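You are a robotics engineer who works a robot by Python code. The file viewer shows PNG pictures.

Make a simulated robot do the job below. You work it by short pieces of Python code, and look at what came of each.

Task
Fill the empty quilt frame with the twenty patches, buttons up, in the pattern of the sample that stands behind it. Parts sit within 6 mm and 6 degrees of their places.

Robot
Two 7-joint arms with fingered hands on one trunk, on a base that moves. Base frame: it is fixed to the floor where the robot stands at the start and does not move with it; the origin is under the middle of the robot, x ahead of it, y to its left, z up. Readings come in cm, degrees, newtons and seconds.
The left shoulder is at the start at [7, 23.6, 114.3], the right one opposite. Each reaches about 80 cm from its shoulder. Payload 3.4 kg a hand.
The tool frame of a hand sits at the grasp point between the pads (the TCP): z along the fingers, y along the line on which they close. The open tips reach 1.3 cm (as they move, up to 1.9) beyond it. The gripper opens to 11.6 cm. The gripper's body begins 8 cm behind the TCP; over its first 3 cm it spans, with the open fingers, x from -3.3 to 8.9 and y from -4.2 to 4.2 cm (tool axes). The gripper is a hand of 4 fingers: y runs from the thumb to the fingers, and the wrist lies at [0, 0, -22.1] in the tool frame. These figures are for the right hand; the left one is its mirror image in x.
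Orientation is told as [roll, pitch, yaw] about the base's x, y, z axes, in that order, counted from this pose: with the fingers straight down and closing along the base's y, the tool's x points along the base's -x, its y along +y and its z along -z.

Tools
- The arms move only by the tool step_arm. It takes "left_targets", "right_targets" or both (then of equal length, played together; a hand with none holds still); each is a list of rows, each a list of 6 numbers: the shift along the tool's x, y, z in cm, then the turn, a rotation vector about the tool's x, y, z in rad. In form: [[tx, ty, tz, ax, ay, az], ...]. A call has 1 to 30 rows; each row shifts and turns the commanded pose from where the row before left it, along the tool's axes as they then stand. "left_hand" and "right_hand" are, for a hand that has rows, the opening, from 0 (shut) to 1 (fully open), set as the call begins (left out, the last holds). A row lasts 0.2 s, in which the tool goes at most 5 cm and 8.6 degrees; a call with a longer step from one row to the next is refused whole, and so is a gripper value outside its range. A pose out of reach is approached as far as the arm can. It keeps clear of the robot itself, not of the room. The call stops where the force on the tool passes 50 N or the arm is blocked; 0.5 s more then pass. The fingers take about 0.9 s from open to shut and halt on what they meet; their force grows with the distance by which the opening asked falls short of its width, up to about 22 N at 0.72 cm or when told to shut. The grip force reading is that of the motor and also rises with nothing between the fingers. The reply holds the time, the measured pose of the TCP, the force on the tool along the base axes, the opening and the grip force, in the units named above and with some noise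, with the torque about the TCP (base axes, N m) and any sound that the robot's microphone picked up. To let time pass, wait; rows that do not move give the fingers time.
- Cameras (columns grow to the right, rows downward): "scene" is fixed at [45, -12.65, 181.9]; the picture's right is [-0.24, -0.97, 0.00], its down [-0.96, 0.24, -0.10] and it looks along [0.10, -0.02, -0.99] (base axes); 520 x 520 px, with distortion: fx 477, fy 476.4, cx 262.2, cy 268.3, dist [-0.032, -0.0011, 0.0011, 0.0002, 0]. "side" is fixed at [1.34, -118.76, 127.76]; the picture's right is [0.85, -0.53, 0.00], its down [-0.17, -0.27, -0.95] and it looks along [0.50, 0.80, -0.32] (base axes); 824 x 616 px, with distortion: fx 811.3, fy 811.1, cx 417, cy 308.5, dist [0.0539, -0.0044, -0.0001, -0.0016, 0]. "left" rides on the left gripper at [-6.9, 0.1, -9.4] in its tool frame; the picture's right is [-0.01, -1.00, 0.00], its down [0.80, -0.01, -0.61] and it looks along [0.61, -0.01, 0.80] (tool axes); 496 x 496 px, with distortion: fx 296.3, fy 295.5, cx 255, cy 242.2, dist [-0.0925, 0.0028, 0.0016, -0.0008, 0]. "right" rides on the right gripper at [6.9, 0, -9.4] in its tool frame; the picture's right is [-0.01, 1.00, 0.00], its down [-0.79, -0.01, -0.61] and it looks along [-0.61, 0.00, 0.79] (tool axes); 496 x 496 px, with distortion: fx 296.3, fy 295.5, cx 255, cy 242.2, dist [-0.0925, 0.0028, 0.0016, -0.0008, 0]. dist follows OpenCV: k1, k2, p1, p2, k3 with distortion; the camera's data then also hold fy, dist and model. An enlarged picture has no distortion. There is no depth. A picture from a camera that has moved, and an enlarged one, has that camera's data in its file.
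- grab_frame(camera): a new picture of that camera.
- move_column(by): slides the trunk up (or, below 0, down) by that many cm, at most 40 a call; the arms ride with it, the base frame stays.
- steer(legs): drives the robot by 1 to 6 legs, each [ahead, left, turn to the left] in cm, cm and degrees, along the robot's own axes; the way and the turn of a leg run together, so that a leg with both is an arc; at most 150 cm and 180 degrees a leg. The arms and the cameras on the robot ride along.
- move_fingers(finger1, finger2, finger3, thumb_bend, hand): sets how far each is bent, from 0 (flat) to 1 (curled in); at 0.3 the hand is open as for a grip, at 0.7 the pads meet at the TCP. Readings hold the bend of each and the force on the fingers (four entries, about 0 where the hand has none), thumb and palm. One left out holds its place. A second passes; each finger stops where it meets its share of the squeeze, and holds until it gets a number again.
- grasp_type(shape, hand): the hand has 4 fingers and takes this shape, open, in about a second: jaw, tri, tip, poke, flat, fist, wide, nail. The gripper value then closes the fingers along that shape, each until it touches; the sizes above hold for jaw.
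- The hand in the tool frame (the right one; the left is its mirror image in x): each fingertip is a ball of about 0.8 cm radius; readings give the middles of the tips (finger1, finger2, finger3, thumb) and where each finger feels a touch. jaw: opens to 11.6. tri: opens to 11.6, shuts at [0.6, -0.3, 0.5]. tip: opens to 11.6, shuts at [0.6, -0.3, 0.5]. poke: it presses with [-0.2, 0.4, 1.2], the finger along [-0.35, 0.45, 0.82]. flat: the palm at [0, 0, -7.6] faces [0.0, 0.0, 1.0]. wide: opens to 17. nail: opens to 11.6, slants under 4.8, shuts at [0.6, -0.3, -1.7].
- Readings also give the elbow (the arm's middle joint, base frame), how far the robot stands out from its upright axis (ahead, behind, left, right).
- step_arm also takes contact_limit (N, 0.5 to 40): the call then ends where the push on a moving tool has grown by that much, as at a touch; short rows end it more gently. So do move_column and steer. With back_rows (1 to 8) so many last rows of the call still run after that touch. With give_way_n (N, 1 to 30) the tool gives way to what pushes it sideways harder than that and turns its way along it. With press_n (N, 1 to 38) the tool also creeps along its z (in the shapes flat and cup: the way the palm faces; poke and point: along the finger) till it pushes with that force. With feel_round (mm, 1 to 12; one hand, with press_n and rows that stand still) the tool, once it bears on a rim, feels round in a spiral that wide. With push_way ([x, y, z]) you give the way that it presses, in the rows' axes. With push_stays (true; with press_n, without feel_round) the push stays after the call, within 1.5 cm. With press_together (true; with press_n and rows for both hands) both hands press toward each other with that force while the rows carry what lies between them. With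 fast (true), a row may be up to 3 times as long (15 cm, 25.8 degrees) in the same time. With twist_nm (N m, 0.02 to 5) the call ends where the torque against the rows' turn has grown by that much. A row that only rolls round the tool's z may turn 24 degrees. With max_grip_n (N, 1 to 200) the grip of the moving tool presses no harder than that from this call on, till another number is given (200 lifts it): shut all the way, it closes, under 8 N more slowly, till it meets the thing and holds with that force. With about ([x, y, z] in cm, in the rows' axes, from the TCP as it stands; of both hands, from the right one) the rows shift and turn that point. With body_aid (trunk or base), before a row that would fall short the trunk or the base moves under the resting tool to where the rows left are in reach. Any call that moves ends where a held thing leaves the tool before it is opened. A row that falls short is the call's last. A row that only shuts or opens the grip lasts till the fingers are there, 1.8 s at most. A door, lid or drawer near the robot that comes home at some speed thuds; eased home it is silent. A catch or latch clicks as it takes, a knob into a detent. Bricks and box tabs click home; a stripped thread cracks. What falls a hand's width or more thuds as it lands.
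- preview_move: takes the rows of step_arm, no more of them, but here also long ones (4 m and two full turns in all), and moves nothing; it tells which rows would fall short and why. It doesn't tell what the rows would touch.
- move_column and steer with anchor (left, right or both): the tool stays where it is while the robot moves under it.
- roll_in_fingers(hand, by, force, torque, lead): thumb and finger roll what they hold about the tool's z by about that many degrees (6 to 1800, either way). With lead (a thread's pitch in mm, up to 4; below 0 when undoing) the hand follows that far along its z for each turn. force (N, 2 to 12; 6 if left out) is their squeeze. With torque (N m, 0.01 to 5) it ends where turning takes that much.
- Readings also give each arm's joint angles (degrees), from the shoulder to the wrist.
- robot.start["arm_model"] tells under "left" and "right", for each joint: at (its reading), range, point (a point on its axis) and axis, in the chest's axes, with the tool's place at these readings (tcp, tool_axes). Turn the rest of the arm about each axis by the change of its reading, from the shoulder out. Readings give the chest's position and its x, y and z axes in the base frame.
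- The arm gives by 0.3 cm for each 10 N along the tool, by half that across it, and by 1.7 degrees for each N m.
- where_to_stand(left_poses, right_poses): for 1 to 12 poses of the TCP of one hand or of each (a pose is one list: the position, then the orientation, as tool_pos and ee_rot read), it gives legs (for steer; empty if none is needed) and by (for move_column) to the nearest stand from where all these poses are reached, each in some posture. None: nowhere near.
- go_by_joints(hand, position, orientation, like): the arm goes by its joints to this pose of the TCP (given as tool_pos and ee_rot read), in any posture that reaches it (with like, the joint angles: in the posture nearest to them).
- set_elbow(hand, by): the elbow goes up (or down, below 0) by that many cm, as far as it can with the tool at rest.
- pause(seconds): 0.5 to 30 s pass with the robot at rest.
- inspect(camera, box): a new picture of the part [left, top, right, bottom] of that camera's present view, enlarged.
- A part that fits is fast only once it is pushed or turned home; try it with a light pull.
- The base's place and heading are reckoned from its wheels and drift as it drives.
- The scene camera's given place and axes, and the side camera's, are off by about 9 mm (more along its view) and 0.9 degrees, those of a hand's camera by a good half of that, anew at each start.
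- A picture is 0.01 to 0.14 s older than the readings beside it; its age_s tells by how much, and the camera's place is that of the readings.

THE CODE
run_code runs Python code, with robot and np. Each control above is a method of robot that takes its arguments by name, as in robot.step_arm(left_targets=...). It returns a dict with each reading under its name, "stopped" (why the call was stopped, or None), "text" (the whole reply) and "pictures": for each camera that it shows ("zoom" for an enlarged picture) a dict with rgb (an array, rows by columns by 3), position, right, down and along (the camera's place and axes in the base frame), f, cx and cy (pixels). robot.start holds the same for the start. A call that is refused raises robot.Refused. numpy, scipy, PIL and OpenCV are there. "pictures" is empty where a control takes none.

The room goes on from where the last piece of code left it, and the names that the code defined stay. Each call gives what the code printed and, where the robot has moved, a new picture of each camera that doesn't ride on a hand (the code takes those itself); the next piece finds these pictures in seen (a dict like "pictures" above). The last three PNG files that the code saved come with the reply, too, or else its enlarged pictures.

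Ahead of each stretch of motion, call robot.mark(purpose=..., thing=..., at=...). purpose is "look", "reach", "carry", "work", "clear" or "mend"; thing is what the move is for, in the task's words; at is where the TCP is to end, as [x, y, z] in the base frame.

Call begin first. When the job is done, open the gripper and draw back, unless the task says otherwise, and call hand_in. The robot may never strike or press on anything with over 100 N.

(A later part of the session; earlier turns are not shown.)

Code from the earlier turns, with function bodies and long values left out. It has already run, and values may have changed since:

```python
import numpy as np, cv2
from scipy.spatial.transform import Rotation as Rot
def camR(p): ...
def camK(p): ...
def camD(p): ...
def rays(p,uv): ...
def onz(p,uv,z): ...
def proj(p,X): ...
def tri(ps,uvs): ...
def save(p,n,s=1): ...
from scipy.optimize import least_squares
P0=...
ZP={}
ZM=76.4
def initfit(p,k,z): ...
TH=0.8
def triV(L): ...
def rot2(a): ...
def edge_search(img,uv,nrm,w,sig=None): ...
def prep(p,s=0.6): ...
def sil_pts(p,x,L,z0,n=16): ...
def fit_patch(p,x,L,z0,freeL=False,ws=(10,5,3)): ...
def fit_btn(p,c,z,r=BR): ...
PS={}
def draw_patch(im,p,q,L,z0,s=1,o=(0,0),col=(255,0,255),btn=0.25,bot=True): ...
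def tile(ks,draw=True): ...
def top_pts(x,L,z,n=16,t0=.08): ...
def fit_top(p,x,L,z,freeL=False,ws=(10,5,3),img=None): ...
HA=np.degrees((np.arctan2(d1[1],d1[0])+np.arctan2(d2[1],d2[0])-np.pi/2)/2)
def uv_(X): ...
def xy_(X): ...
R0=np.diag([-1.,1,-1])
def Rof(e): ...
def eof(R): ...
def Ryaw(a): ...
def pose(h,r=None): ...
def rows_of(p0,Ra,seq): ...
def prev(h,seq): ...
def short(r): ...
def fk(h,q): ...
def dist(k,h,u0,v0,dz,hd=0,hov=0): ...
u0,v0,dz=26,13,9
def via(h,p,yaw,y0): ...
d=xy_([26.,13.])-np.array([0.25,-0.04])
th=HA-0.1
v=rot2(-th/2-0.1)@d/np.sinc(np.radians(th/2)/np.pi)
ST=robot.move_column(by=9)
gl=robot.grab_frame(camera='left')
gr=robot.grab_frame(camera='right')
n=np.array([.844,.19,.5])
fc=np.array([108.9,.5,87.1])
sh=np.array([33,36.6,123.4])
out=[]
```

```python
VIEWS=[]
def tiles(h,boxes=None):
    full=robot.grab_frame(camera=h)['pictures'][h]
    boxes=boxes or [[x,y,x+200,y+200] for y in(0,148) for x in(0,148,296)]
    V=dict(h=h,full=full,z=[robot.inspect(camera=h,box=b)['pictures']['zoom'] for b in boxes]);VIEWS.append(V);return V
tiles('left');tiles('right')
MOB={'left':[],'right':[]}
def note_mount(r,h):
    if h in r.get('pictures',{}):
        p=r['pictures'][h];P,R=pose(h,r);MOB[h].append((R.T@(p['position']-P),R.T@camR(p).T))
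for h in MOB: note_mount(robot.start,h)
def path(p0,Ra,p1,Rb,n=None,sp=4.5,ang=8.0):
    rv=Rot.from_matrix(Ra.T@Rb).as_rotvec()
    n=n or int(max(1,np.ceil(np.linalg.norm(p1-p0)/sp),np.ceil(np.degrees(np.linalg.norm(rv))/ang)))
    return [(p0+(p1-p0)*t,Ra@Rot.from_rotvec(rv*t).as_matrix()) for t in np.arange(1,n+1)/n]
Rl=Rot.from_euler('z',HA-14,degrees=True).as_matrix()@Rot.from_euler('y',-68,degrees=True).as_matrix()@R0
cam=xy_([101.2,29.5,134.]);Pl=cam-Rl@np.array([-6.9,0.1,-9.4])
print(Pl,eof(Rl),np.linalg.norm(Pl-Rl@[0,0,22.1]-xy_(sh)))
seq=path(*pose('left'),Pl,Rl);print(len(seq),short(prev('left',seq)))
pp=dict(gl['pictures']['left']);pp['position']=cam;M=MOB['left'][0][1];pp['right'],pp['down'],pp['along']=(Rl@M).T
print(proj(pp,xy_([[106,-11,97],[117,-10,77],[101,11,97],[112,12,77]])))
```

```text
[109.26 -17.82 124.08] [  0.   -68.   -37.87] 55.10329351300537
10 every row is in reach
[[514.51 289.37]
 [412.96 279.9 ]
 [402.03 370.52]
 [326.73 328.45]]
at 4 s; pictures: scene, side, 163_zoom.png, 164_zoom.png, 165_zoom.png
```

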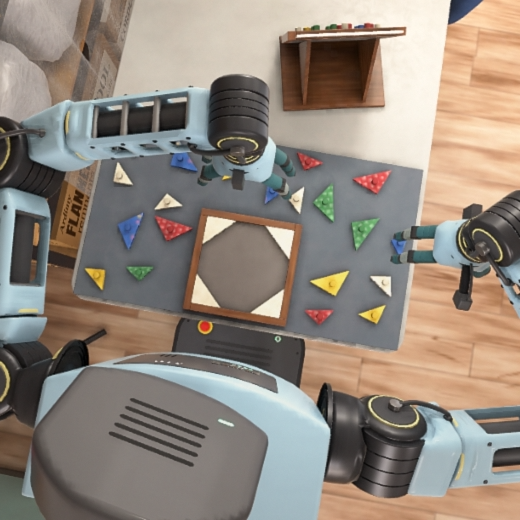

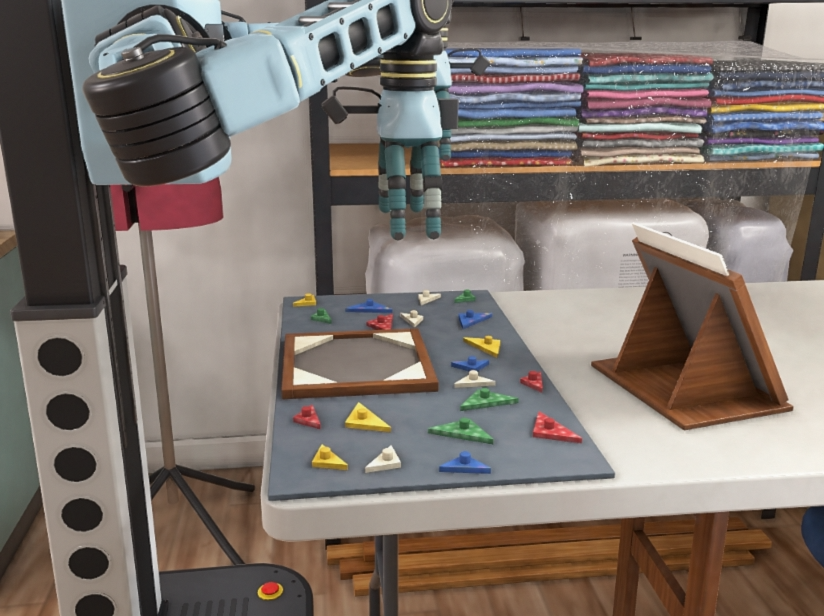

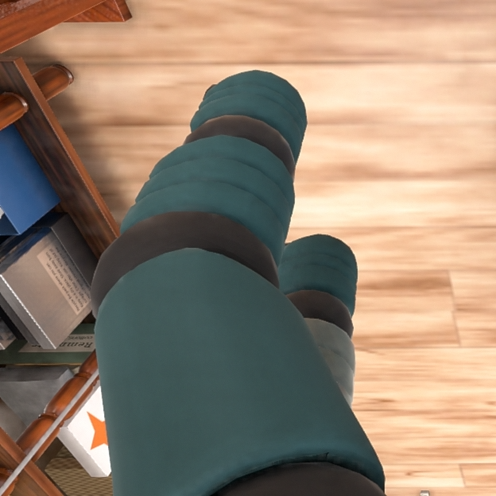

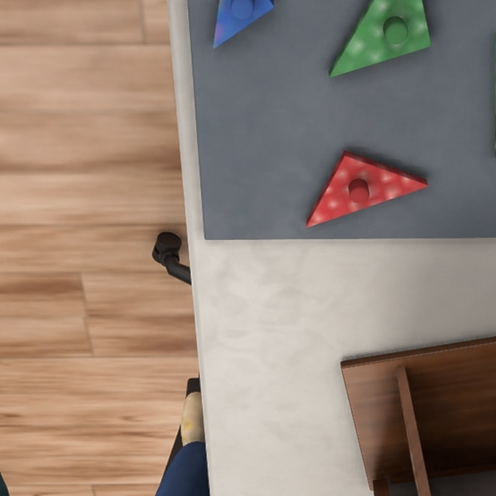

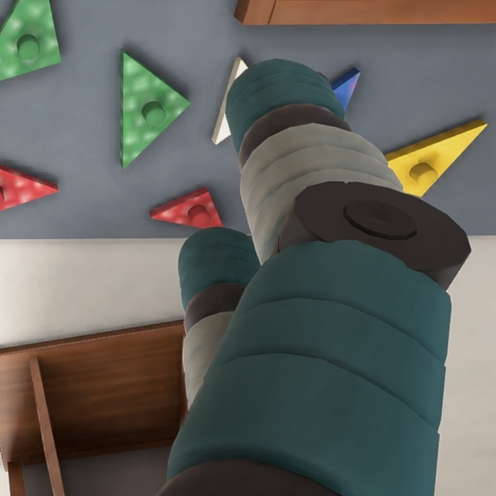

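```python
camu=np.array([100.6,29.,133.]);s=fc-camu;s/=np.linalg.norm(s);f_=camu-sh;f_/=np.linalg.norm(f_);t=f_-(f_@s)*s;t/=np.linalg.norm(t)
a=np.radians(35);zt=s*np.cos(a)+t*np.sin(a);xt=s*np.sin(a)-t*np.cos(a);Ru=np.c_[xt,np.cross(zt,xt),zt]
Rl=Rot.from_euler('z',HA,degrees=True).as_matrix()@Ru;cam=xy_(camu);Pl=cam-Rl@np.array([-6.9,0.1,-9.4])
print(Pl,uv_(Pl),eof(Rl),np.linalg.norm(Pl-Rl@[0,0,22.1]-xy_(sh)))
pp['position']=cam;pp['right'],pp['down'],pp['along']=(Rl@M).T
print(proj(pp,xy_([[106,-11,97],[117,-10,77],[101,11,97],[112,12,77]])))
seq=path(*pose('left'),Pl,Rl);r=prev('left',seq);print(len(seq),r['text'])
if 'every row' in r['text']:
    robot.mark(purpose='look',thing='the sample',at=Pl.tolist())
    ST=robot.step_arm(left_targets=rows_of(*pose('left'),seq));print(ST['stopped'],ST['left_tool_pos'],ST['left_ee_rot'],ST['chest position'],ST['pictures'].keys())
    CMD={'left':(Pl,Rl)}
    g=robot.grab_frame(camera='left')['pictures']['left'];save(g,'a.png',1.5)
    uv=proj(g,xy_([[106,-11,97],[117,-10,77],[101,11,97],[112,12,77]]));c=uv.mean(0);print(uv)
    SZ=robot.inspect(camera='left',box=[int(c[0]-90),int(c[1]-90),int(c[0]+90),int(c[1]+90)])['pictures']['zoom'];save(SZ,'b.png',2)
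```

```text
[102.61 -20.42 123.2 ] [102.1   22.85 123.2 ] [-41.46 -41.19  -4.74] 55.48689660619603
[[339.02 231.65]
 [264.1  204.27]
 [232.83 277.3 ]
 [174.54 230.31]]
9 every row is in reach
left fingertips at the last pose, as now bent (base frame): [[107.5, -16.0, 121.0], [104.6, -15.8, 118.5], [98.1, -25.1, 125.1], [100.9, -25.4, 127.6]]
None [102.97, -20.48, 123.2] [-41.5, -40.9, -5.0] [29.44, 1.1, 123.59] dict_keys([])
[[338.53 231.17]
 [263.66 203.3 ]
 [232.57 277.68]
 [174.2  229.94]]
at 7 s; pictures: scene, side, a.png, b.png
```

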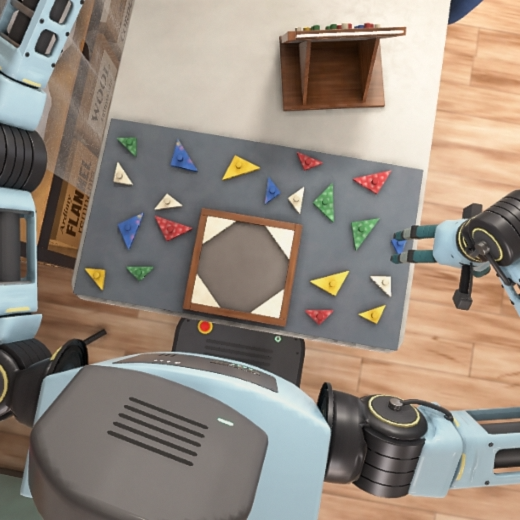

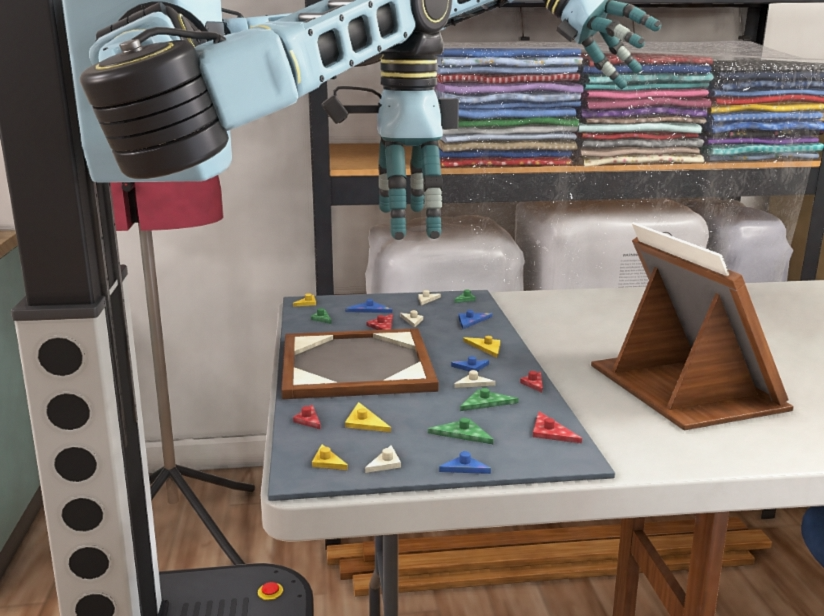

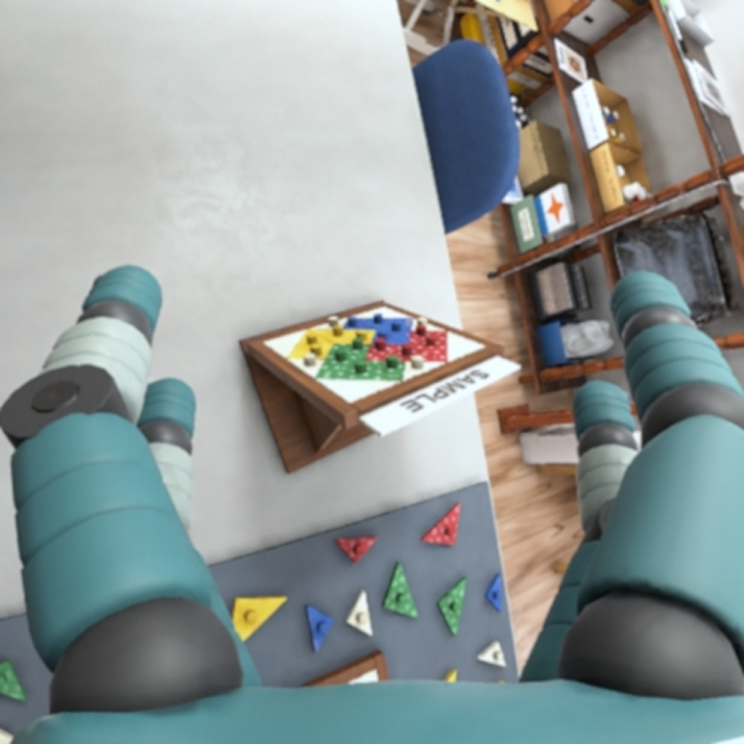

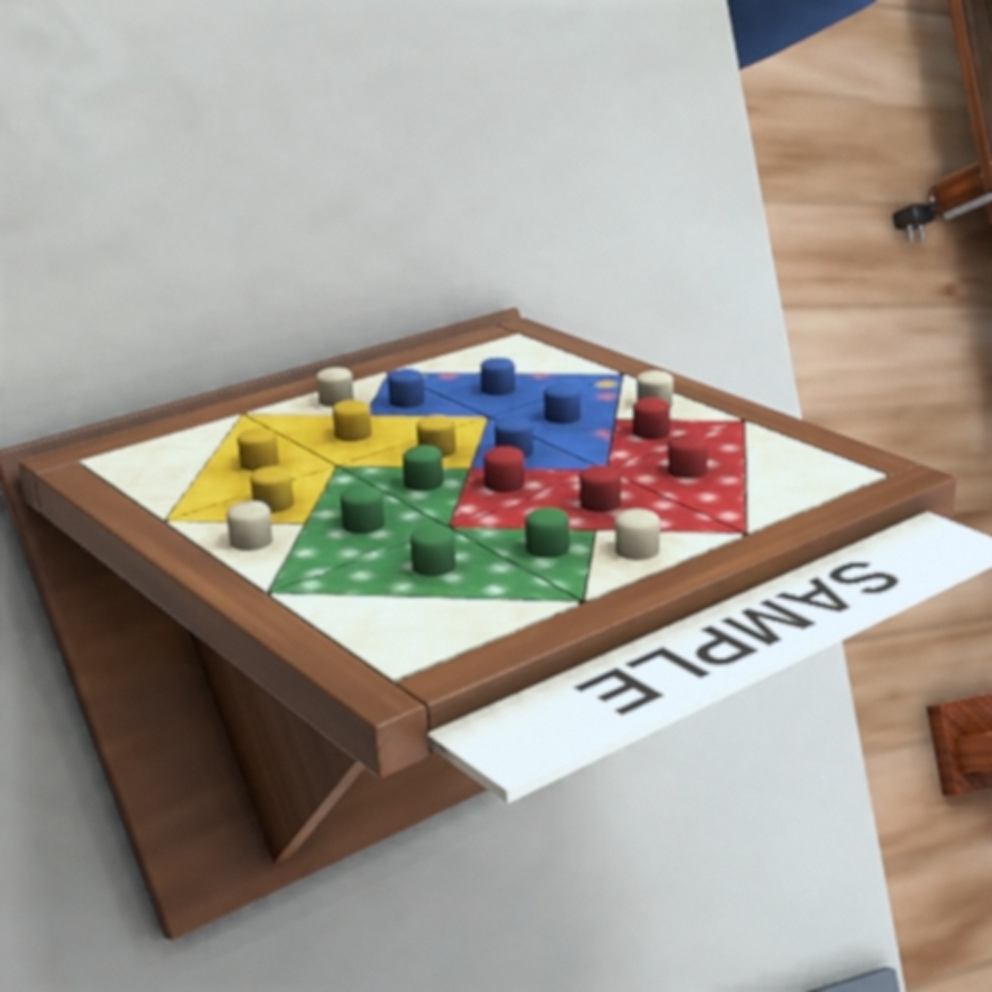

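```python
src=np.float32([(885,476),(394,681),(79,462),(519,334)])/2-0.25
dst=np.float32([(150,180),(750,180),(750,780),(150,780)])
Hh=cv2.getPerspectiveTransform(src,dst);im=cv2.warpPerspective(SZ['rgb'],Hh,(900,880),flags=cv2.INTER_CUBIC);save(im,'a.png')
tiles('left',[[x,296,x+200,496] for x in(0,100,200)]);note_mount(dict(ST,pictures={'left':g}),'left')
print(MOB['left'])
```

```text
[(array([-6.92,  0.1 , -9.66]), array([[-0.01,  0.8 ,  0.6 ],
       [-1.  , -0.01, -0.01],
       [-0.  , -0.6 ,  0.8 ]])), (array([-6.96, -0.08, -9.43]), array([[-0.01,  0.8 ,  0.61],
       [-1.  , -0.01, -0.  ],
       [-0.  , -0.61,  0.8 ]]))]
at 7 s; pictures: a.png
```

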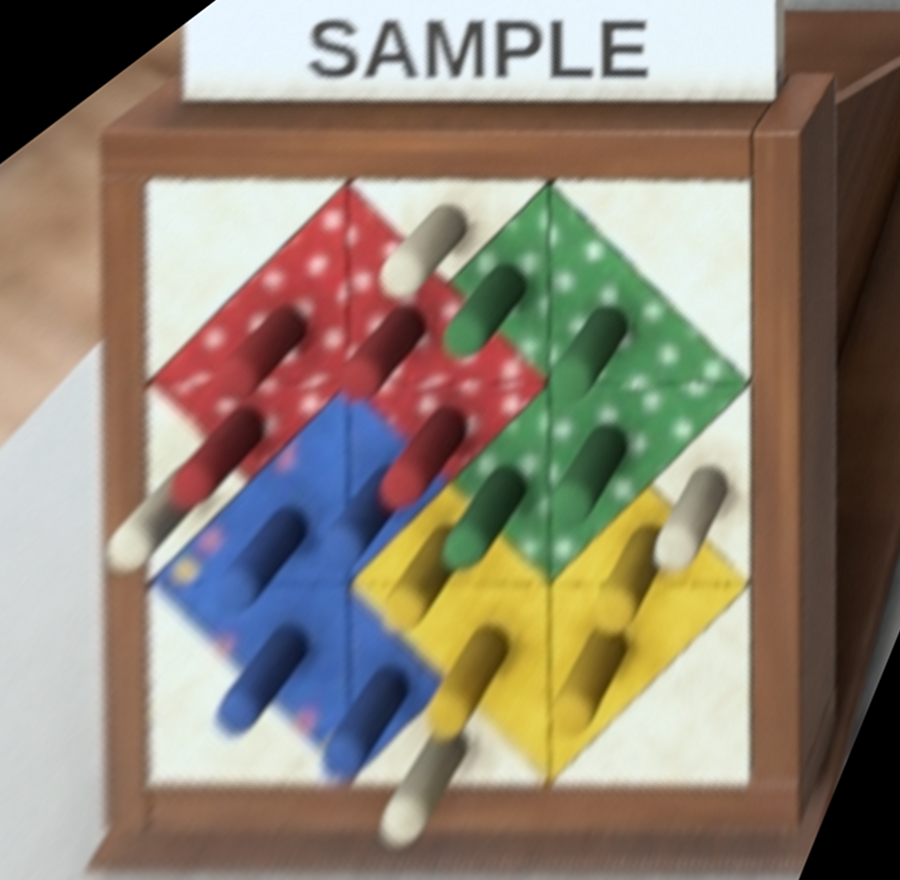

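```python
LEG={'S':4.50,'L':6.385}
def cmask(rgb,c):
    hsv=cv2.cvtColor(rgb,cv2.COLOR_RGB2HSV_FULL).astype(float);H=hsv[...,0]*360/256;Sa=hsv[...,1]/255;V=hsv[...,2]/255
    if c=='r': return ((H<12)|(H>335))&(Sa>0.25)&(V>0.25)
    if c=='y': return (H>38)&(H<66)&(Sa>0.5)&(V>0.4)
    if c=='b': return (H>208)&(H<250)&(Sa>0.42)&(V>0.25)
    if c=='g': return (H>90)&(H<158)&(Sa>0.18)&(V>0.2)
    if c=='w': return (V>0.72)&(Sa<0.32)&(((H>20)&(H<100))|(Sa<0.05))
def coarse(p,k,q,z,maxd=2.5):
    L=LEG[k[1]];V=triV(L)@rot2(q[2]).T+q[:2];X=np.c_[V,np.full(3,z)]
    if ((X-p['position'])@p['along']).min()<1: return None
    uv=proj(p,X);Hh,W=p['rgb'].shape[:2]
    if (uv.mean(0)<0).any() or uv.mean(0)[0]>W or uv.mean(0)[1]>Hh: return None
    m=cv2.morphologyEx(cmask(p['rgb'],k[0]).astype(np.uint8),cv2.MORPH_OPEN,np.ones((3,3),np.uint8))
    n,l,stt,cen=cv2.connectedComponentsWithStats(m);A=cv2.contourArea(uv.astype(np.float32))
    for i in range(1,n):
        x,y,w,h,a=stt[i]
        if x<2 or y<2 or x+w>W-2 or y+h>Hh-2 or not 0.7*A<a<1.7*A: continue
        c=onz(p,[cen[i]],z-0.1)[0,:2]
        if np.linalg.norm(c-q[:2])<maxd: return np.r_[c,q[2]]
    return None
def vobs(p,k,q,z):
    c=coarse(p,k,q,z)
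    if c is None: return None
    s=p['f']/np.linalg.norm(np.r_[c[:2],z]-p['position'])
    f,r=fit_top(p,c,LEG[k[1]],z,False,(max(3,0.3*s),max(3,.15*s)))
    f,r=fit_top(p,f,LEG[k[1]],z,True,(3,2))
    if r>0.6 or abs(f[3]/LEG[k[1]]-1)>0.045: return None
    return proj(p,np.c_[triV(f[3])@rot2(f[2]).T+f[:2],np.full(3,z)]),r
OBS=[]
for k in P0: OBS.append((-1,ZP[k],k,proj(ZP[k],np.c_[triV(PS[k][3])@rot2(PS[k][2]).T+PS[k][:2],np.full(3,ZM+TH)])))
for i,V in enumerate(VIEWS):
    got=[]
    for p in V['z']:
        for k in P0:
            o=vobs(p,k,PS[k],ZM+TH)
            if o: OBS.append((i,p,k,o[0]));got.append((k,(onz(p,o[0],ZM+TH).mean(0)[:2]-PS[k][:2]).round(2).tolist(),round(o[1],2)))
    print(i,V['h'],got)
SD=[robot.inspect(camera='side',box=[x,y,x+180,y+135])['pictures']['zoom'] for x,y in[(280,370),(420,360),(280,270),(400,275)]]
got=[]
for p in SD:
    for k in P0:
        o=vobs(p,k,PS[k],ZM+TH)
        if o: OBS.append((-2,p,k,o[0]));got.append((k,(onz(p,o[0],ZM+TH).mean(0)[:2]-PS[k][:2]).round(2).tolist(),round(o[1],2)))
print(got);save(VIEWS[0]['z'][1],'a.png')
```

```text
0 left [('wS1', [0.52, 0.5], np.float64(0.3)), ('bL2', [0.38, 0.46], np.float64(0.1)), ('rL1', [0.29, 0.38], np.float64(0.15)), ('bS1', [0.09, 0.2], np.float64(0.07)), ('bS2', [-0.06, 0.46], np.float64(0.34)), ('gL1', [-0.01, 0.24], np.float64(0.16)), ('gL2', [-0.01, 0.35], np.float64(0.23)), ('yL2', [0.1, 0.41], np.float64(0.08)), ('gS2', [0.34, 0.48], np.float64(0.48)), ('rS2', [0.17, 0.44], np.float64(0.2)), ('yL2', [0.09, 0.41], np.float64(0.08))]
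1 right [('bS2', [-0.11, -0.21], np.float64(0.06)), ('wS4', [0.04, -0.34], np.float64(0.07)), ('gL2', [-0.22, -0.38], np.float64(0.21)), ('yL2', [-0.03, -0.63], np.float64(0.06)), ('rL2', [-0.39, -0.24], np.float64(0.1)), ('gL1', [-0.39, -0.5], np.float64(0.13))]
2 left [('rS1', [1.0, 0.3], np.float64(0.2)), ('bS1', [0.99, 0.26], np.float64(0.14)), ('gL1', [1.1, 0.32], np.float64(0.22)), ('rL2', [1.12, 0.45], np.float64(0.14)), ('rS1', [1.0, 0.3], np.float64(0.19)), ('bS1', [0.99, 0.25], np.float64(0.13)), ('bS2', [1.4, 0.49], np.float64(0.37)), ('gL1', [1.1, 0.32], np.float64(0.21)), ('rL2', [1.12, 0.44], np.float64(0.16)), ('gL2', [1.3, 0.4], np.float64(0.23))]
[('wS4', [-0.21, 0.3], np.float64(0.09)), ('yS2', [-0.24, 0.45], np.float64(0.43)), ('yL2', [-0.0, 0.57], np.float64(0.23)), ('wS3', [0.34, 0.38], np.float64(0.43)), ('rL2', [0.11, -0.22], np.float64(0.55)), ('wS2', [1.0, 1.32], np.float64(0.4)), ('rL1', [0.89, 1.47], np.float64(0.52)), ('wS2', [0.99, 1.3], np.float64(0.4)), ('wS3', [0.36, 0.39], np.float64(0.43)), ('bL1', [1.11, 0.95], np.float64(0.54)), ('yL1', [0.75, 0.66], np.float64(0.41))]
at 7 s; pictures: a.png
```

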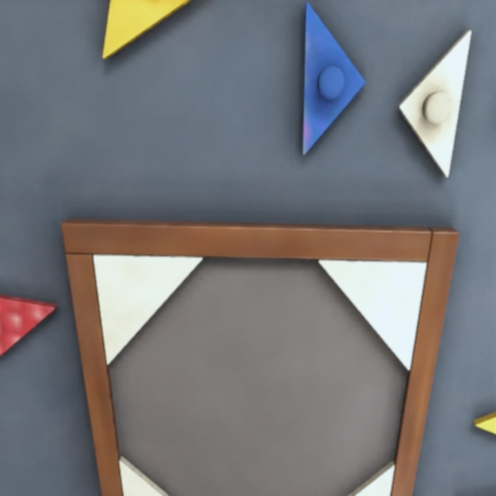

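```python
KS=list(P0)
def dpose(pos,Rc,d):  # Rc rows=right,down,along ; d=(t in cam frame, rotvec deg)
    return pos+Rc.T@d[:3], (Rc.T@Rot.from_rotvec(np.radians(d[3:])).as_matrix()).T
def drift(pos,Rc,d):
    Rz=Rot.from_euler('z',d[2],degrees=True).as_matrix();c=np.array([29,1.5,0]);return Rz@(pos-c)+c+[d[0],d[1],0],Rc@Rz.T
def orth(p):
    U,_,Vt=np.linalg.svd(camR(p));return U@Vt
CAL=dict(scene=np.zeros(6),side=np.zeros(6),drift=np.zeros(3),left=np.zeros(6),right=np.zeros(6),z=ZM+TH,L=np.array([4.5,6.385]),P={k:PS[k][:3].copy() for k in KS},V={})
EXTRA=[]
def campose(C,i,p,h=None):
    pos,Rc=np.array(p['position'],float),orth(p)
    if i<0: return drift(*dpose(pos,Rc,C['scene' if i==-1 else 'side']),C['drift'])
    pos,Rc=dpose(pos,Rc,C[h or VIEWS[i]['h']])
    return dpose(pos,Rc,C['V'][i]) if i in C['V'] and not h else (pos,Rc)
def corr(p,cam,C=None):
    C=C or CAL;pos,Rc=campose(C,{'scene':-1,'side':-2}.get(cam,0),p,cam if cam in('left','right') else None)
    q=dict(p);q['position']=pos;q['right'],q['down'],q['along']=Rc;return q
def bundle(sv=(0.04,0.08),verbose=True):
    global CAL
    nv=len(VIEWS)
    x0=np.r_[CAL['scene'],CAL['side'],CAL['drift'],CAL['left'],CAL['right'],CAL['z'],CAL['L'],np.concatenate([CAL['P'][k] for k in KS]),np.concatenate([CAL['V'].get(i,np.zeros(6)) for i in range(nv)])]
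    def un(x): return dict(scene=x[:6],side=x[6:12],drift=x[12:15],left=x[15:21],right=x[21:27],z=x[27],L=x[28:30],P={k:x[30+3*j:33+3*j] for j,k in enumerate(KS)},V={i:x[90+6*i:96+6*i] for i in range(nv)})
    pc={}
    for o in OBS: pc.setdefault(o[0],o[1])
    def res(x,det=False):
        C=un(x);cp={i:campose(C,i,p) for i,p in pc.items()};out=[]
        for i,p,k,uv in OBS:
            q=C['P'][k];X=np.c_[triV(C['L'][int(k[1]=='L')])@rot2(q[2]).T+q[:2],np.full(3,C['z'])]
            c=(X-cp[i][0])@cp[i][1].T;e=c[:,:2]/c[:,2:]*p['f']+[p['cx'],p['cy']]-uv
            m=e.mean(0);sg=0.4 if i!=-2 else 2.0
            out.append(np.r_[m/sg,((e-m)/(sg*2.5)).ravel()])
        if det: return out
        pr=[C['scene']/[.5,.5,.8,.5,.5,.5],C['side']/[.5,.5,.8,.5,.5,.5],C['drift']/[.5,.5,.5],C['left']/.33,C['right']/.33]+[C['V'][i]/np.repeat(sv,3) for i in range(nv)]+[f(C) for f in EXTRA]
        return np.concatenate(out+pr)
    s=least_squares(res,x0,loss='soft_l1',f_scale=2.0,x_scale=1.0);CAL=un(s.x);sd=un(np.sqrt(np.diag(np.linalg.inv(s.jac.T@s.jac))))
    if verbose:
        for k in('scene','drift','left','right','z','L'): print(k,np.round(CAL[k],3),'+-',np.round(sd[k],2))
        d=res(s.x,True)
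        for i in pc: print(i,'rms',round(float(np.sqrt(np.mean([e[:2]**2 for e,o in zip(d,OBS) if o[0]==i]))),2),CAL['V'].get(i,''))
    return sd
sd=bundle()
for k in KS[::3]: print(k,CAL['P'][k]-PS[k][:3],sd['P'][k])
save(np.zeros((8,8,3),np.uint8),'a.png')
```

```text
scene [ 0.3   0.25 -1.08  0.09 -0.35  0.22] +- [0.39 0.38 0.23 0.15 0.13 0.22]
drift [-0.22 -0.28  0.14] +- [0.38 0.36 0.24]
left [-0.18 -0.49 -0.09 -0.43  0.52 -0.04] +- [0.22 0.24 0.14 0.11 0.09 0.13]
right [-0.12  0.15 -0.87  0.15 -0.04  0.15] +- [0.24 0.22 0.21 0.19 0.21 0.17]
z 76.425 +- 0.3
L [4.6  6.51] +- [0.02 0.03]
-1 rms 0.19 
0 rms 0.35 [-0.01 -0.01 -0.    0.01  0.02  0.01]
1 rms 0.29 [-0.    0.   -0.01  0.01 -0.    0.01]
2 rms 0.26 [ 0.    0.01  0.   -0.03  0.01 -0.01]
-2 rms 0.34 
gS1 [ 0.65  0.53 -0.09] [0.32 0.21 0.45]
yS1 [ 0.1   0.82 -0.01] [0.28 0.25 0.43]
bS1 [ 0.19 -0.   -0.11] [0.26 0.18 0.32]
wS4 [-0.3  -0.26 -0.09] [0.25 0.19 0.35]
bL1 [ 0.48  0.31 -0.09] [0.29 0.19 0.32]
rL1 [ 0.19  0.44 -0.1 ] [0.27 0.2  0.28]
gL2 [-0.08 -0.27 -0.08] [0.25 0.19 0.25]
at 7 s; pictures: a.png
```

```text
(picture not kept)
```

```python
robot.mark(purpose='reach',thing='large green patch',at=[*CAL['P']['gL1'][:2].tolist(),78.0])
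ST=robot.grasp_type(shape='tip',hand='right');ST=robot.grasp_type(shape='tip',hand='left')
for h in('left','right'): print(h,ST[h+'_fingertips'],ST[h+'_bend'],ST[h+'_finger_gap'],ST[h+'_tool_pos'],ST[h+'_ee_rot'])
gl=robot.grab_frame(camera='left');gr=robot.grab_frame(camera='right')
for h,g in(('left',gl),('right',gr)):
    p=g['pictures'][h];print(p['position'].tolist(),p['along'].tolist());note_mount(dict(ST,pictures={h:p}),h)
save(np.hstack([gl['pictures']['left']['rgb'],gr['pictures']['right']['rgb']]),'a.png',1)
print(VIEWS[2]['full']['position'].tolist(),VIEWS[2]['full']['along'].tolist(),VIEWS[1]['full']['position'].tolist(),VIEWS[1]['full']['along'].tolist())
for h in MOB: print(np.array([m[0] for m in MOB[h]]))
```

```text
left [[-1.89, 6.57, 0.52], [1.87, 6.61, 0.48], [1.86, -6.68, 0.51], [-1.88, -6.6, 0.54]] [0.3, 0.3, 0.3, 0.3] 11.62 [102.91, -20.45, 123.14] [-41.6, -41.2, -4.7]
right [[1.93, 6.61, 0.52], [-1.86, 6.6, 0.56], [-1.93, -6.59, 0.45], [1.88, -6.6, 0.42]] [0.3, 0.3, 0.3, 0.3] 11.6 [47.63, -42.3, 107.81] [0.0, 0.2, -23.8]
[104.13, -14.24, 132.95] [-0.1132, -0.5248, -0.8436]
[41.28, -39.61, 117.27] [0.553, -0.2454, -0.7962]
[104.11, -14.37, 133.14] [-0.1162, -0.5221, -0.845] [41.24, -39.66, 117.22] [0.5529, -0.2454, -0.7963]
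[[-6.92  0.1  -9.66]
 [-6.96 -0.08 -9.43]
 [-6.99  0.11 -9.35]]
[[ 6.98 -0.1  -9.65]
 [ 6.93 -0.1  -9.44]]
at 8 s; pictures: scene, side, a.png
```

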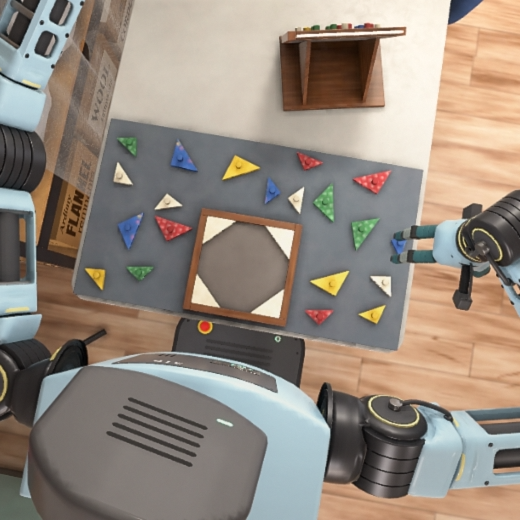

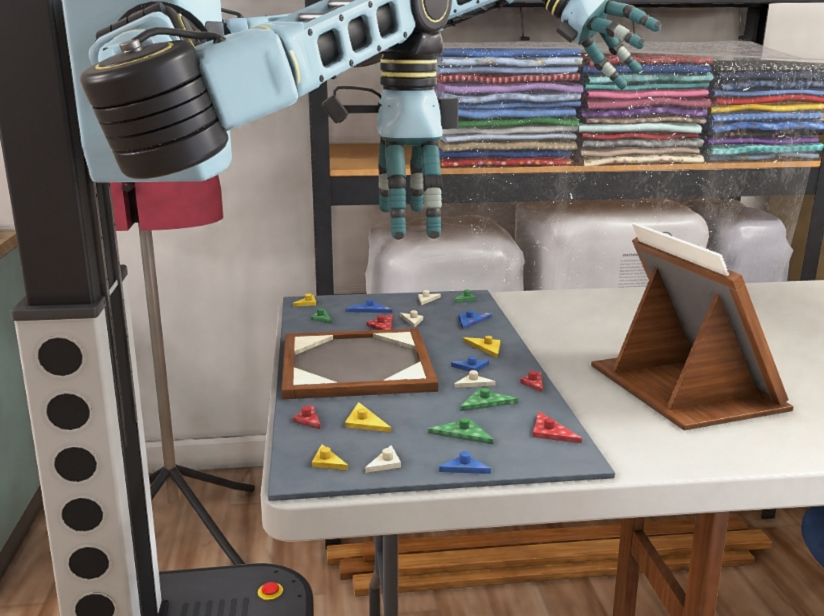

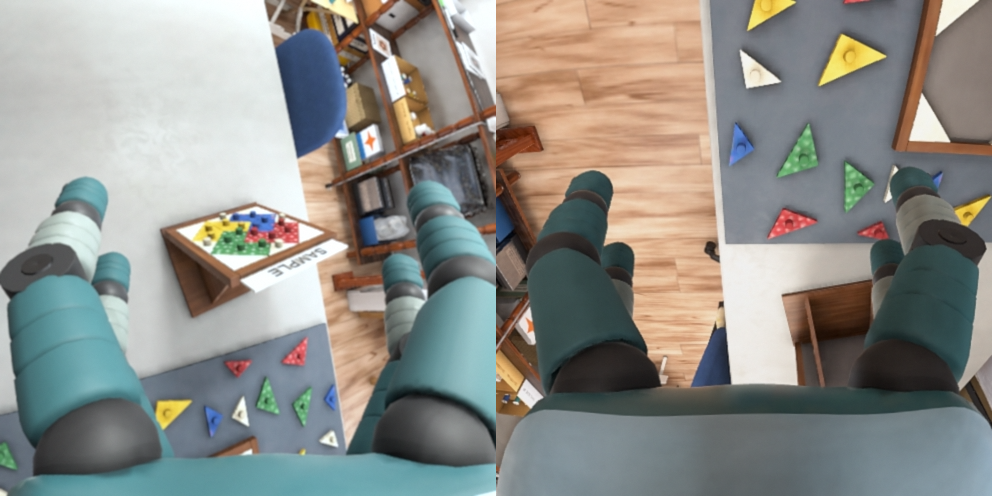

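```python
V=tiles('left',[[x,296,x+200,496] for x in(0,100,200)]);i=len(VIEWS)-1
for p in V['z']:
    for k in P0:
        o=vobs(p,k,PS[k],ZM+TH)
        if o:
            OBS.append((i,p,k,o[0]))
            old=[b for b in OBS if b[0]==2 and b[2]==k and abs(b[1]['cx']-p['cx'])<1]
            if old:
                X=np.r_[CAL['P'][k][:2],CAL['z']];print(k,'seen shift',(o[0]-old[0][3]).mean(0),'by pose',proj(p,X)[0]-proj(old[0][1],X)[0])
def btn(k,q=None):
    q=CAL['P'][k] if q is None else q;return q[:2]+rot2(q[2])@[0.0572*CAL['L'][int(k[1]=='L')],0]
def tipoff(h): return np.array([0.6 if h=='right' else -0.6,-0.3,0.5])
k='yL1';yaw=CAL['P'][k][2];R1=Ryaw(yaw);pg=np.r_[btn(k),CAL['z']+0.9]-R1@tipoff('left')
p0,Ra=pose('left');w1=pg+np.array([3.0,-0.5,11])
seq=path(p0,Ra,w1,R1,sp=4.5);print(len(seq),short(prev('left',seq)))
robot.mark(purpose='reach',thing='large yellow patch',at=pg.tolist())
ST=robot.step_arm(left_targets=rows_of(p0,Ra,seq),left_hand=0.28);CMD['left']=(w1,R1)
h='left';print(ST['stopped'],w1,yaw,ST[h+'_fingertips'],ST[h+'_bend'],ST[h+'_finger_gap'],ST[h+'_tool_pos'],ST[h+'_ee_rot'],ST['chest position'],ST[h+'_joint angles'])
V=tiles('left');save(V['full'],'a.png',2)
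```

```text
rS1 seen shift [1.55 5.01] by pose [0.78 2.58]
bS1 seen shift [1.31 5.89] by pose [0.46 3.25]
gL1 seen shift [1.73 5.59] by pose [0.82 3.09]
rS1 seen shift [1.4  5.02] by pose [0.79 2.59]
bS1 seen shift [1.3  6.07] by pose [0.46 3.26]
bS2 seen shift [2.28 5.6 ] by pose [1.03 3.3 ]
gL1 seen shift [1.73 5.6 ] by pose [0.82 3.1 ]
rL2 seen shift [1.78 4.85] by pose [0.98 2.68]
gL2 seen shift [2.14 5.7 ] by pose [0.95 3.31]
9 every row is in reach
None [ 82.09 -15.89  88.83] 3.740367300273229 [[-1.87, 2.33, 0.54], [1.85, 2.37, 0.49], [1.91, -2.39, 0.51], [-1.92, -2.37, 0.51]] [0.59, 0.59, 0.59, 0.59] 3.13 [81.93, -15.91, 88.9] [0.1, 0.2, 3.9] [29.41, 1.14, 123.59] [73.9, 11.3, -86.9, 59.5, -103.6, 82.0, -13.6]
at 11 s; pictures: scene, side, a.png
```

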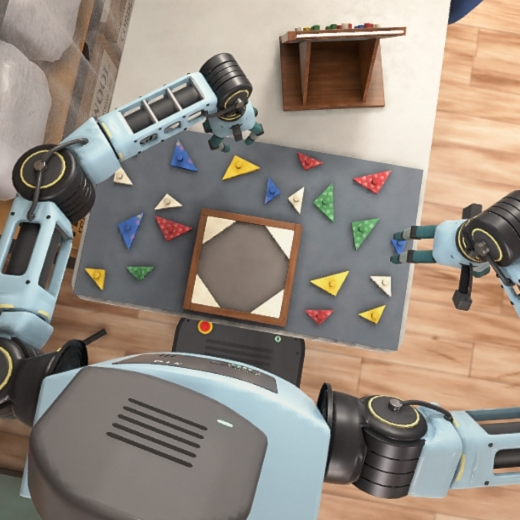

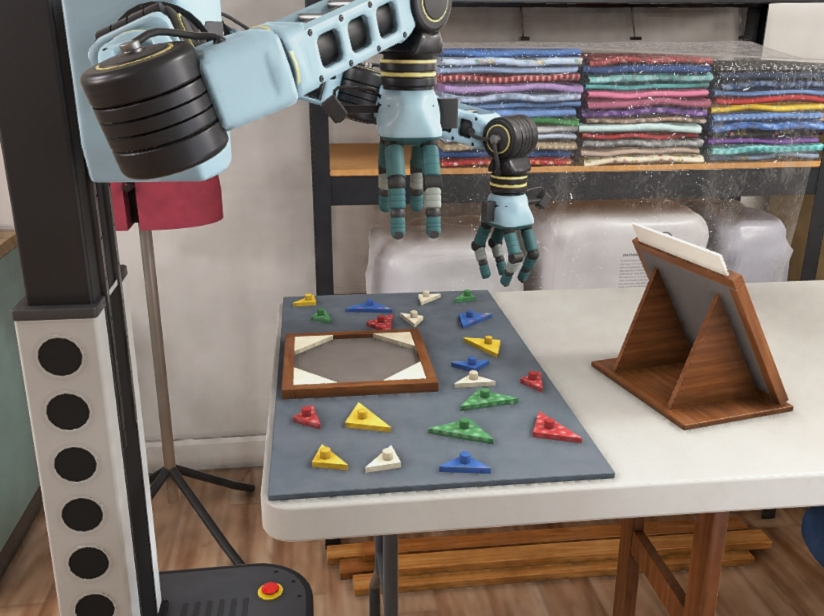

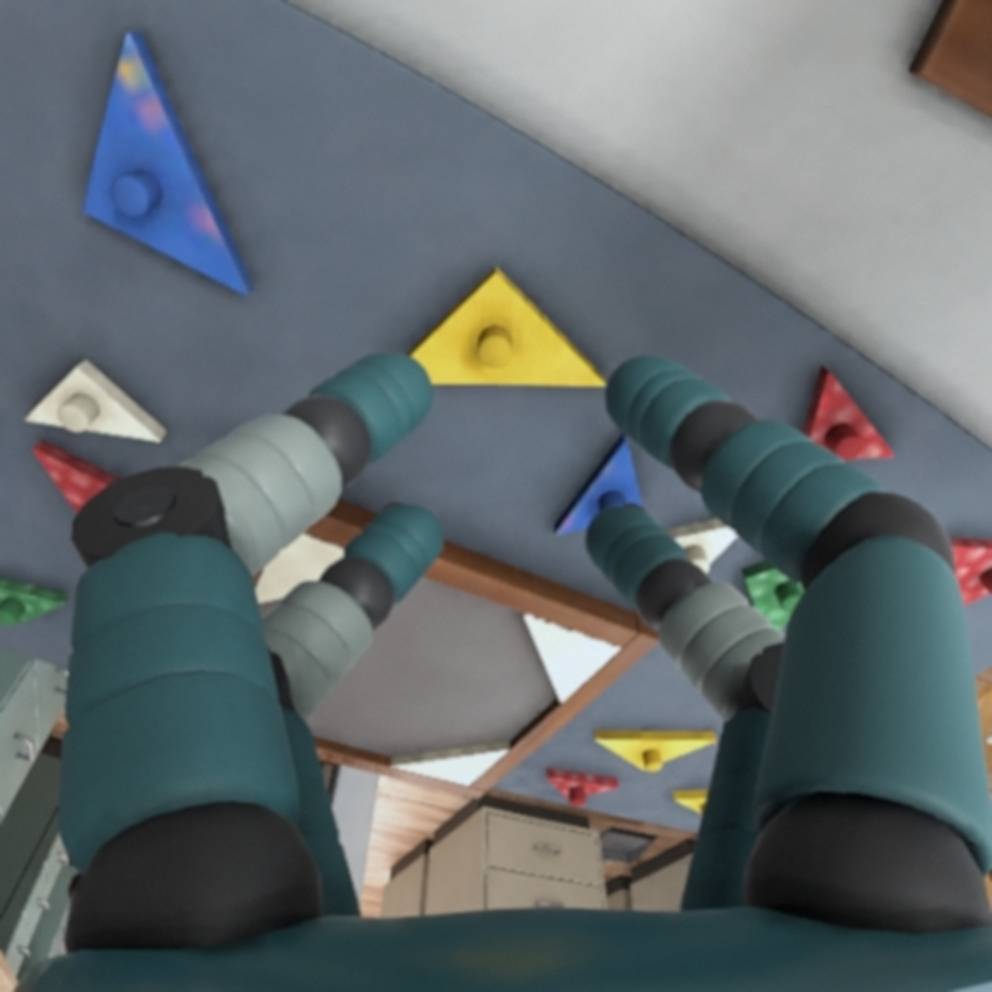

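```python
i=len(VIEWS)-1;got=[]
for p in V['z']:
    pc_=corr(p,'left')
    for k in P0:
        o=vobs(pc_,k,CAL['P'][k],CAL['z'])
        if o: OBS.append((i,p,k,o[0]));got.append((k,(onz(pc_,o[0],CAL['z']).mean(0)[:2]-CAL['P'][k][:2]).round(2).tolist(),round(o[1],2)))
print(got,ST['left_shape'])
FT4=(V,np.array(ST['left_fingertips']))
ST=robot.move_fingers(finger2=0.08,finger3=0.08,hand='left')
h='left';print(ST['stopped'],ST[h+'_fingertips'],ST[h+'_bend'],ST[h+'_finger_gap'],ST[h+'_tool_pos'],ST[h+'_ee_rot'],ST[h+'_shape'])
V=tiles('left');save(V['full'],'a.png',1.5)
for W in VIEWS[-2:]: print(W['full']['position'].tolist(),W['full']['along'].tolist())
```

```text
[('bL1', [-0.01, 0.32], np.float64(0.18)), ('wS2', [-0.12, 0.4], np.float64(0.4)), ('bS1', [-0.11, 0.15], np.float64(0.36)), ('rS1', [-0.07, 0.07], np.float64(0.44))] tip
None [[-1.87, 2.33, 0.54], [1.93, 7.98, -0.33], [1.89, -8.02, -0.27], [-1.92, -2.37, 0.51]] [0.59, 0.15, 0.15, 0.59] 3.3 [81.84, -15.75, 89.08] [0.0, 0.1, 3.8] fingers
[89.04, -15.36, 98.48] [-0.6072, -0.0446, -0.7933]
[88.89, -15.33, 98.41] [-0.6069, -0.0465, -0.7935]
at 13 s; pictures: scene, side, a.png
```

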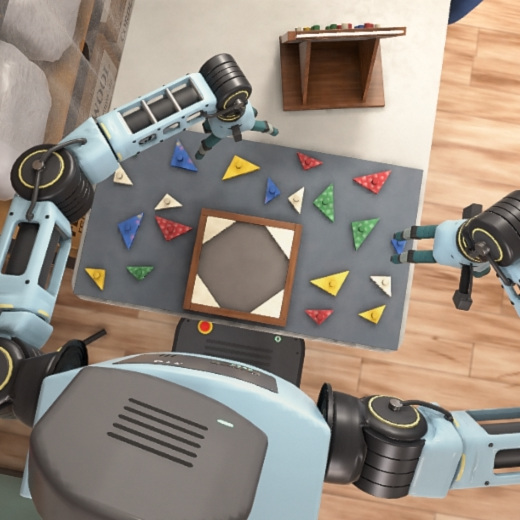

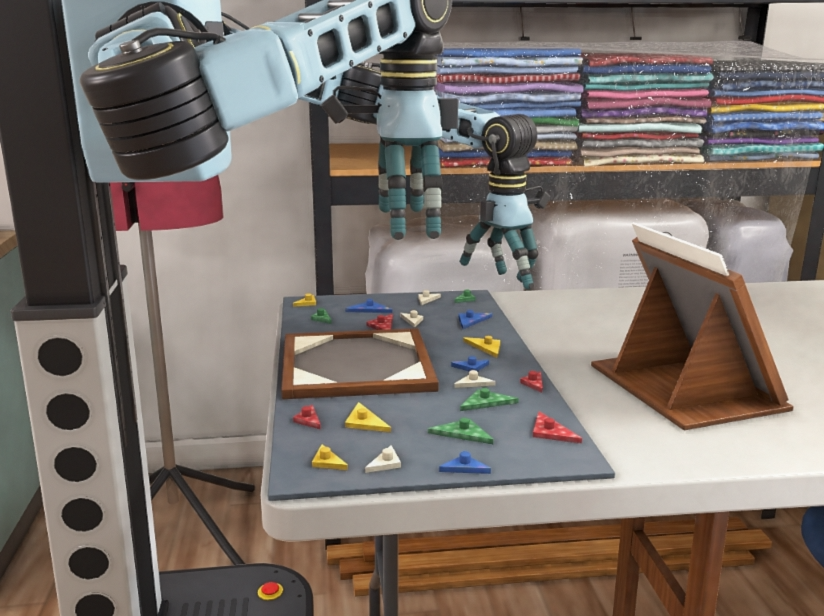

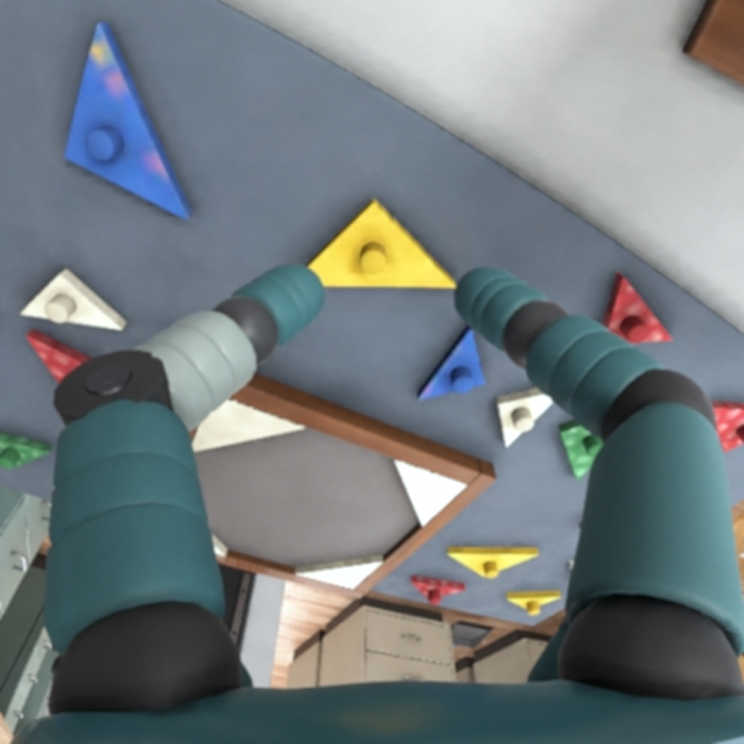

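```python
def addobs(i,ks=None):
    V=VIEWS[i];got=[]
    for p in V['z']:
        pc_=corr(p,V['h'])
        for k in (ks or KS):
            o=vobs(pc_,k,CAL['P'][k],CAL['z'])
            if o: OBS.append((i,p,k,o[0]));got.append((k,(onz(pc_,o[0],CAL['z']).mean(0)[:2]-CAL['P'][k][:2]).round(2).tolist(),float(round(o[1],2))))
    return got
print(addobs(len(VIEWS)-1))
MNT={}
for h,sg in(('left',-1),('right',1)):
    MNT[h]=(np.array([6.9*sg,0.1 if h=='left' else 0.0,-9.4]),None)
for W in VIEWS[-1:]: note_mount(dict(ST,pictures={'left':W['full']}),'left')
for h in MOB:
    MNT[h]=(np.mean([m[0] for m in MOB[h]],0),Rot.from_matrix([m[1] for m in MOB[h]]).mean().as_matrix());print(h,MNT[h][0],MNT[h][1].T.round(4).tolist())
def toolcam(p,h,C=None):
    q=dict(p);q['position']=MNT[h][0];q['right'],q['down'],q['along']=MNT[h][1].T;return corr(q,h,C)
ims=[]
for V,T in((FT4[0],FT4[1]),):
  for j in(3,4,5):
    p=toolcam(V['z'][j],'left');im=cv2.resize(V['z'][j]['rgb'],None,fx=1,fy=1)
    for t in T:
        d=t-p['position'];d/=np.linalg.norm(d);a=np.cross(d,[1,0,0]);a/=np.linalg.norm(a);b=np.cross(d,a);th=np.linspace(0,6.283,40)
        uv=proj(p,t+0.8*(np.outer(np.cos(th),a)+np.outer(np.sin(th),b)));cv2.polylines(im,[np.round(uv*16).astype(np.int32)],True,(255,0,255),1,cv2.LINE_AA,4)
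    ims.append(im)
save(ims[1],'a.png',2)
```

```text
[('bL1', [-0.04, 0.09], 0.19), ('wS2', [-0.06, 0.13], 0.4), ('bS1', [-0.09, 0.07], 0.48), ('rS1', [-0.08, 0.03], 0.48)]
left [-6.98  0.02 -9.45] [[-0.0089, -1.0, -0.0009], [0.7952, -0.0065, -0.6064], [0.6063, -0.0061, 0.7952]]
right [ 6.96 -0.1  -9.54] [[-0.0083, 1.0, -0.0016], [-0.7934, -0.0076, -0.6086], [-0.6086, -0.0038, 0.7934]]
at 13 s; pictures: a.png
```

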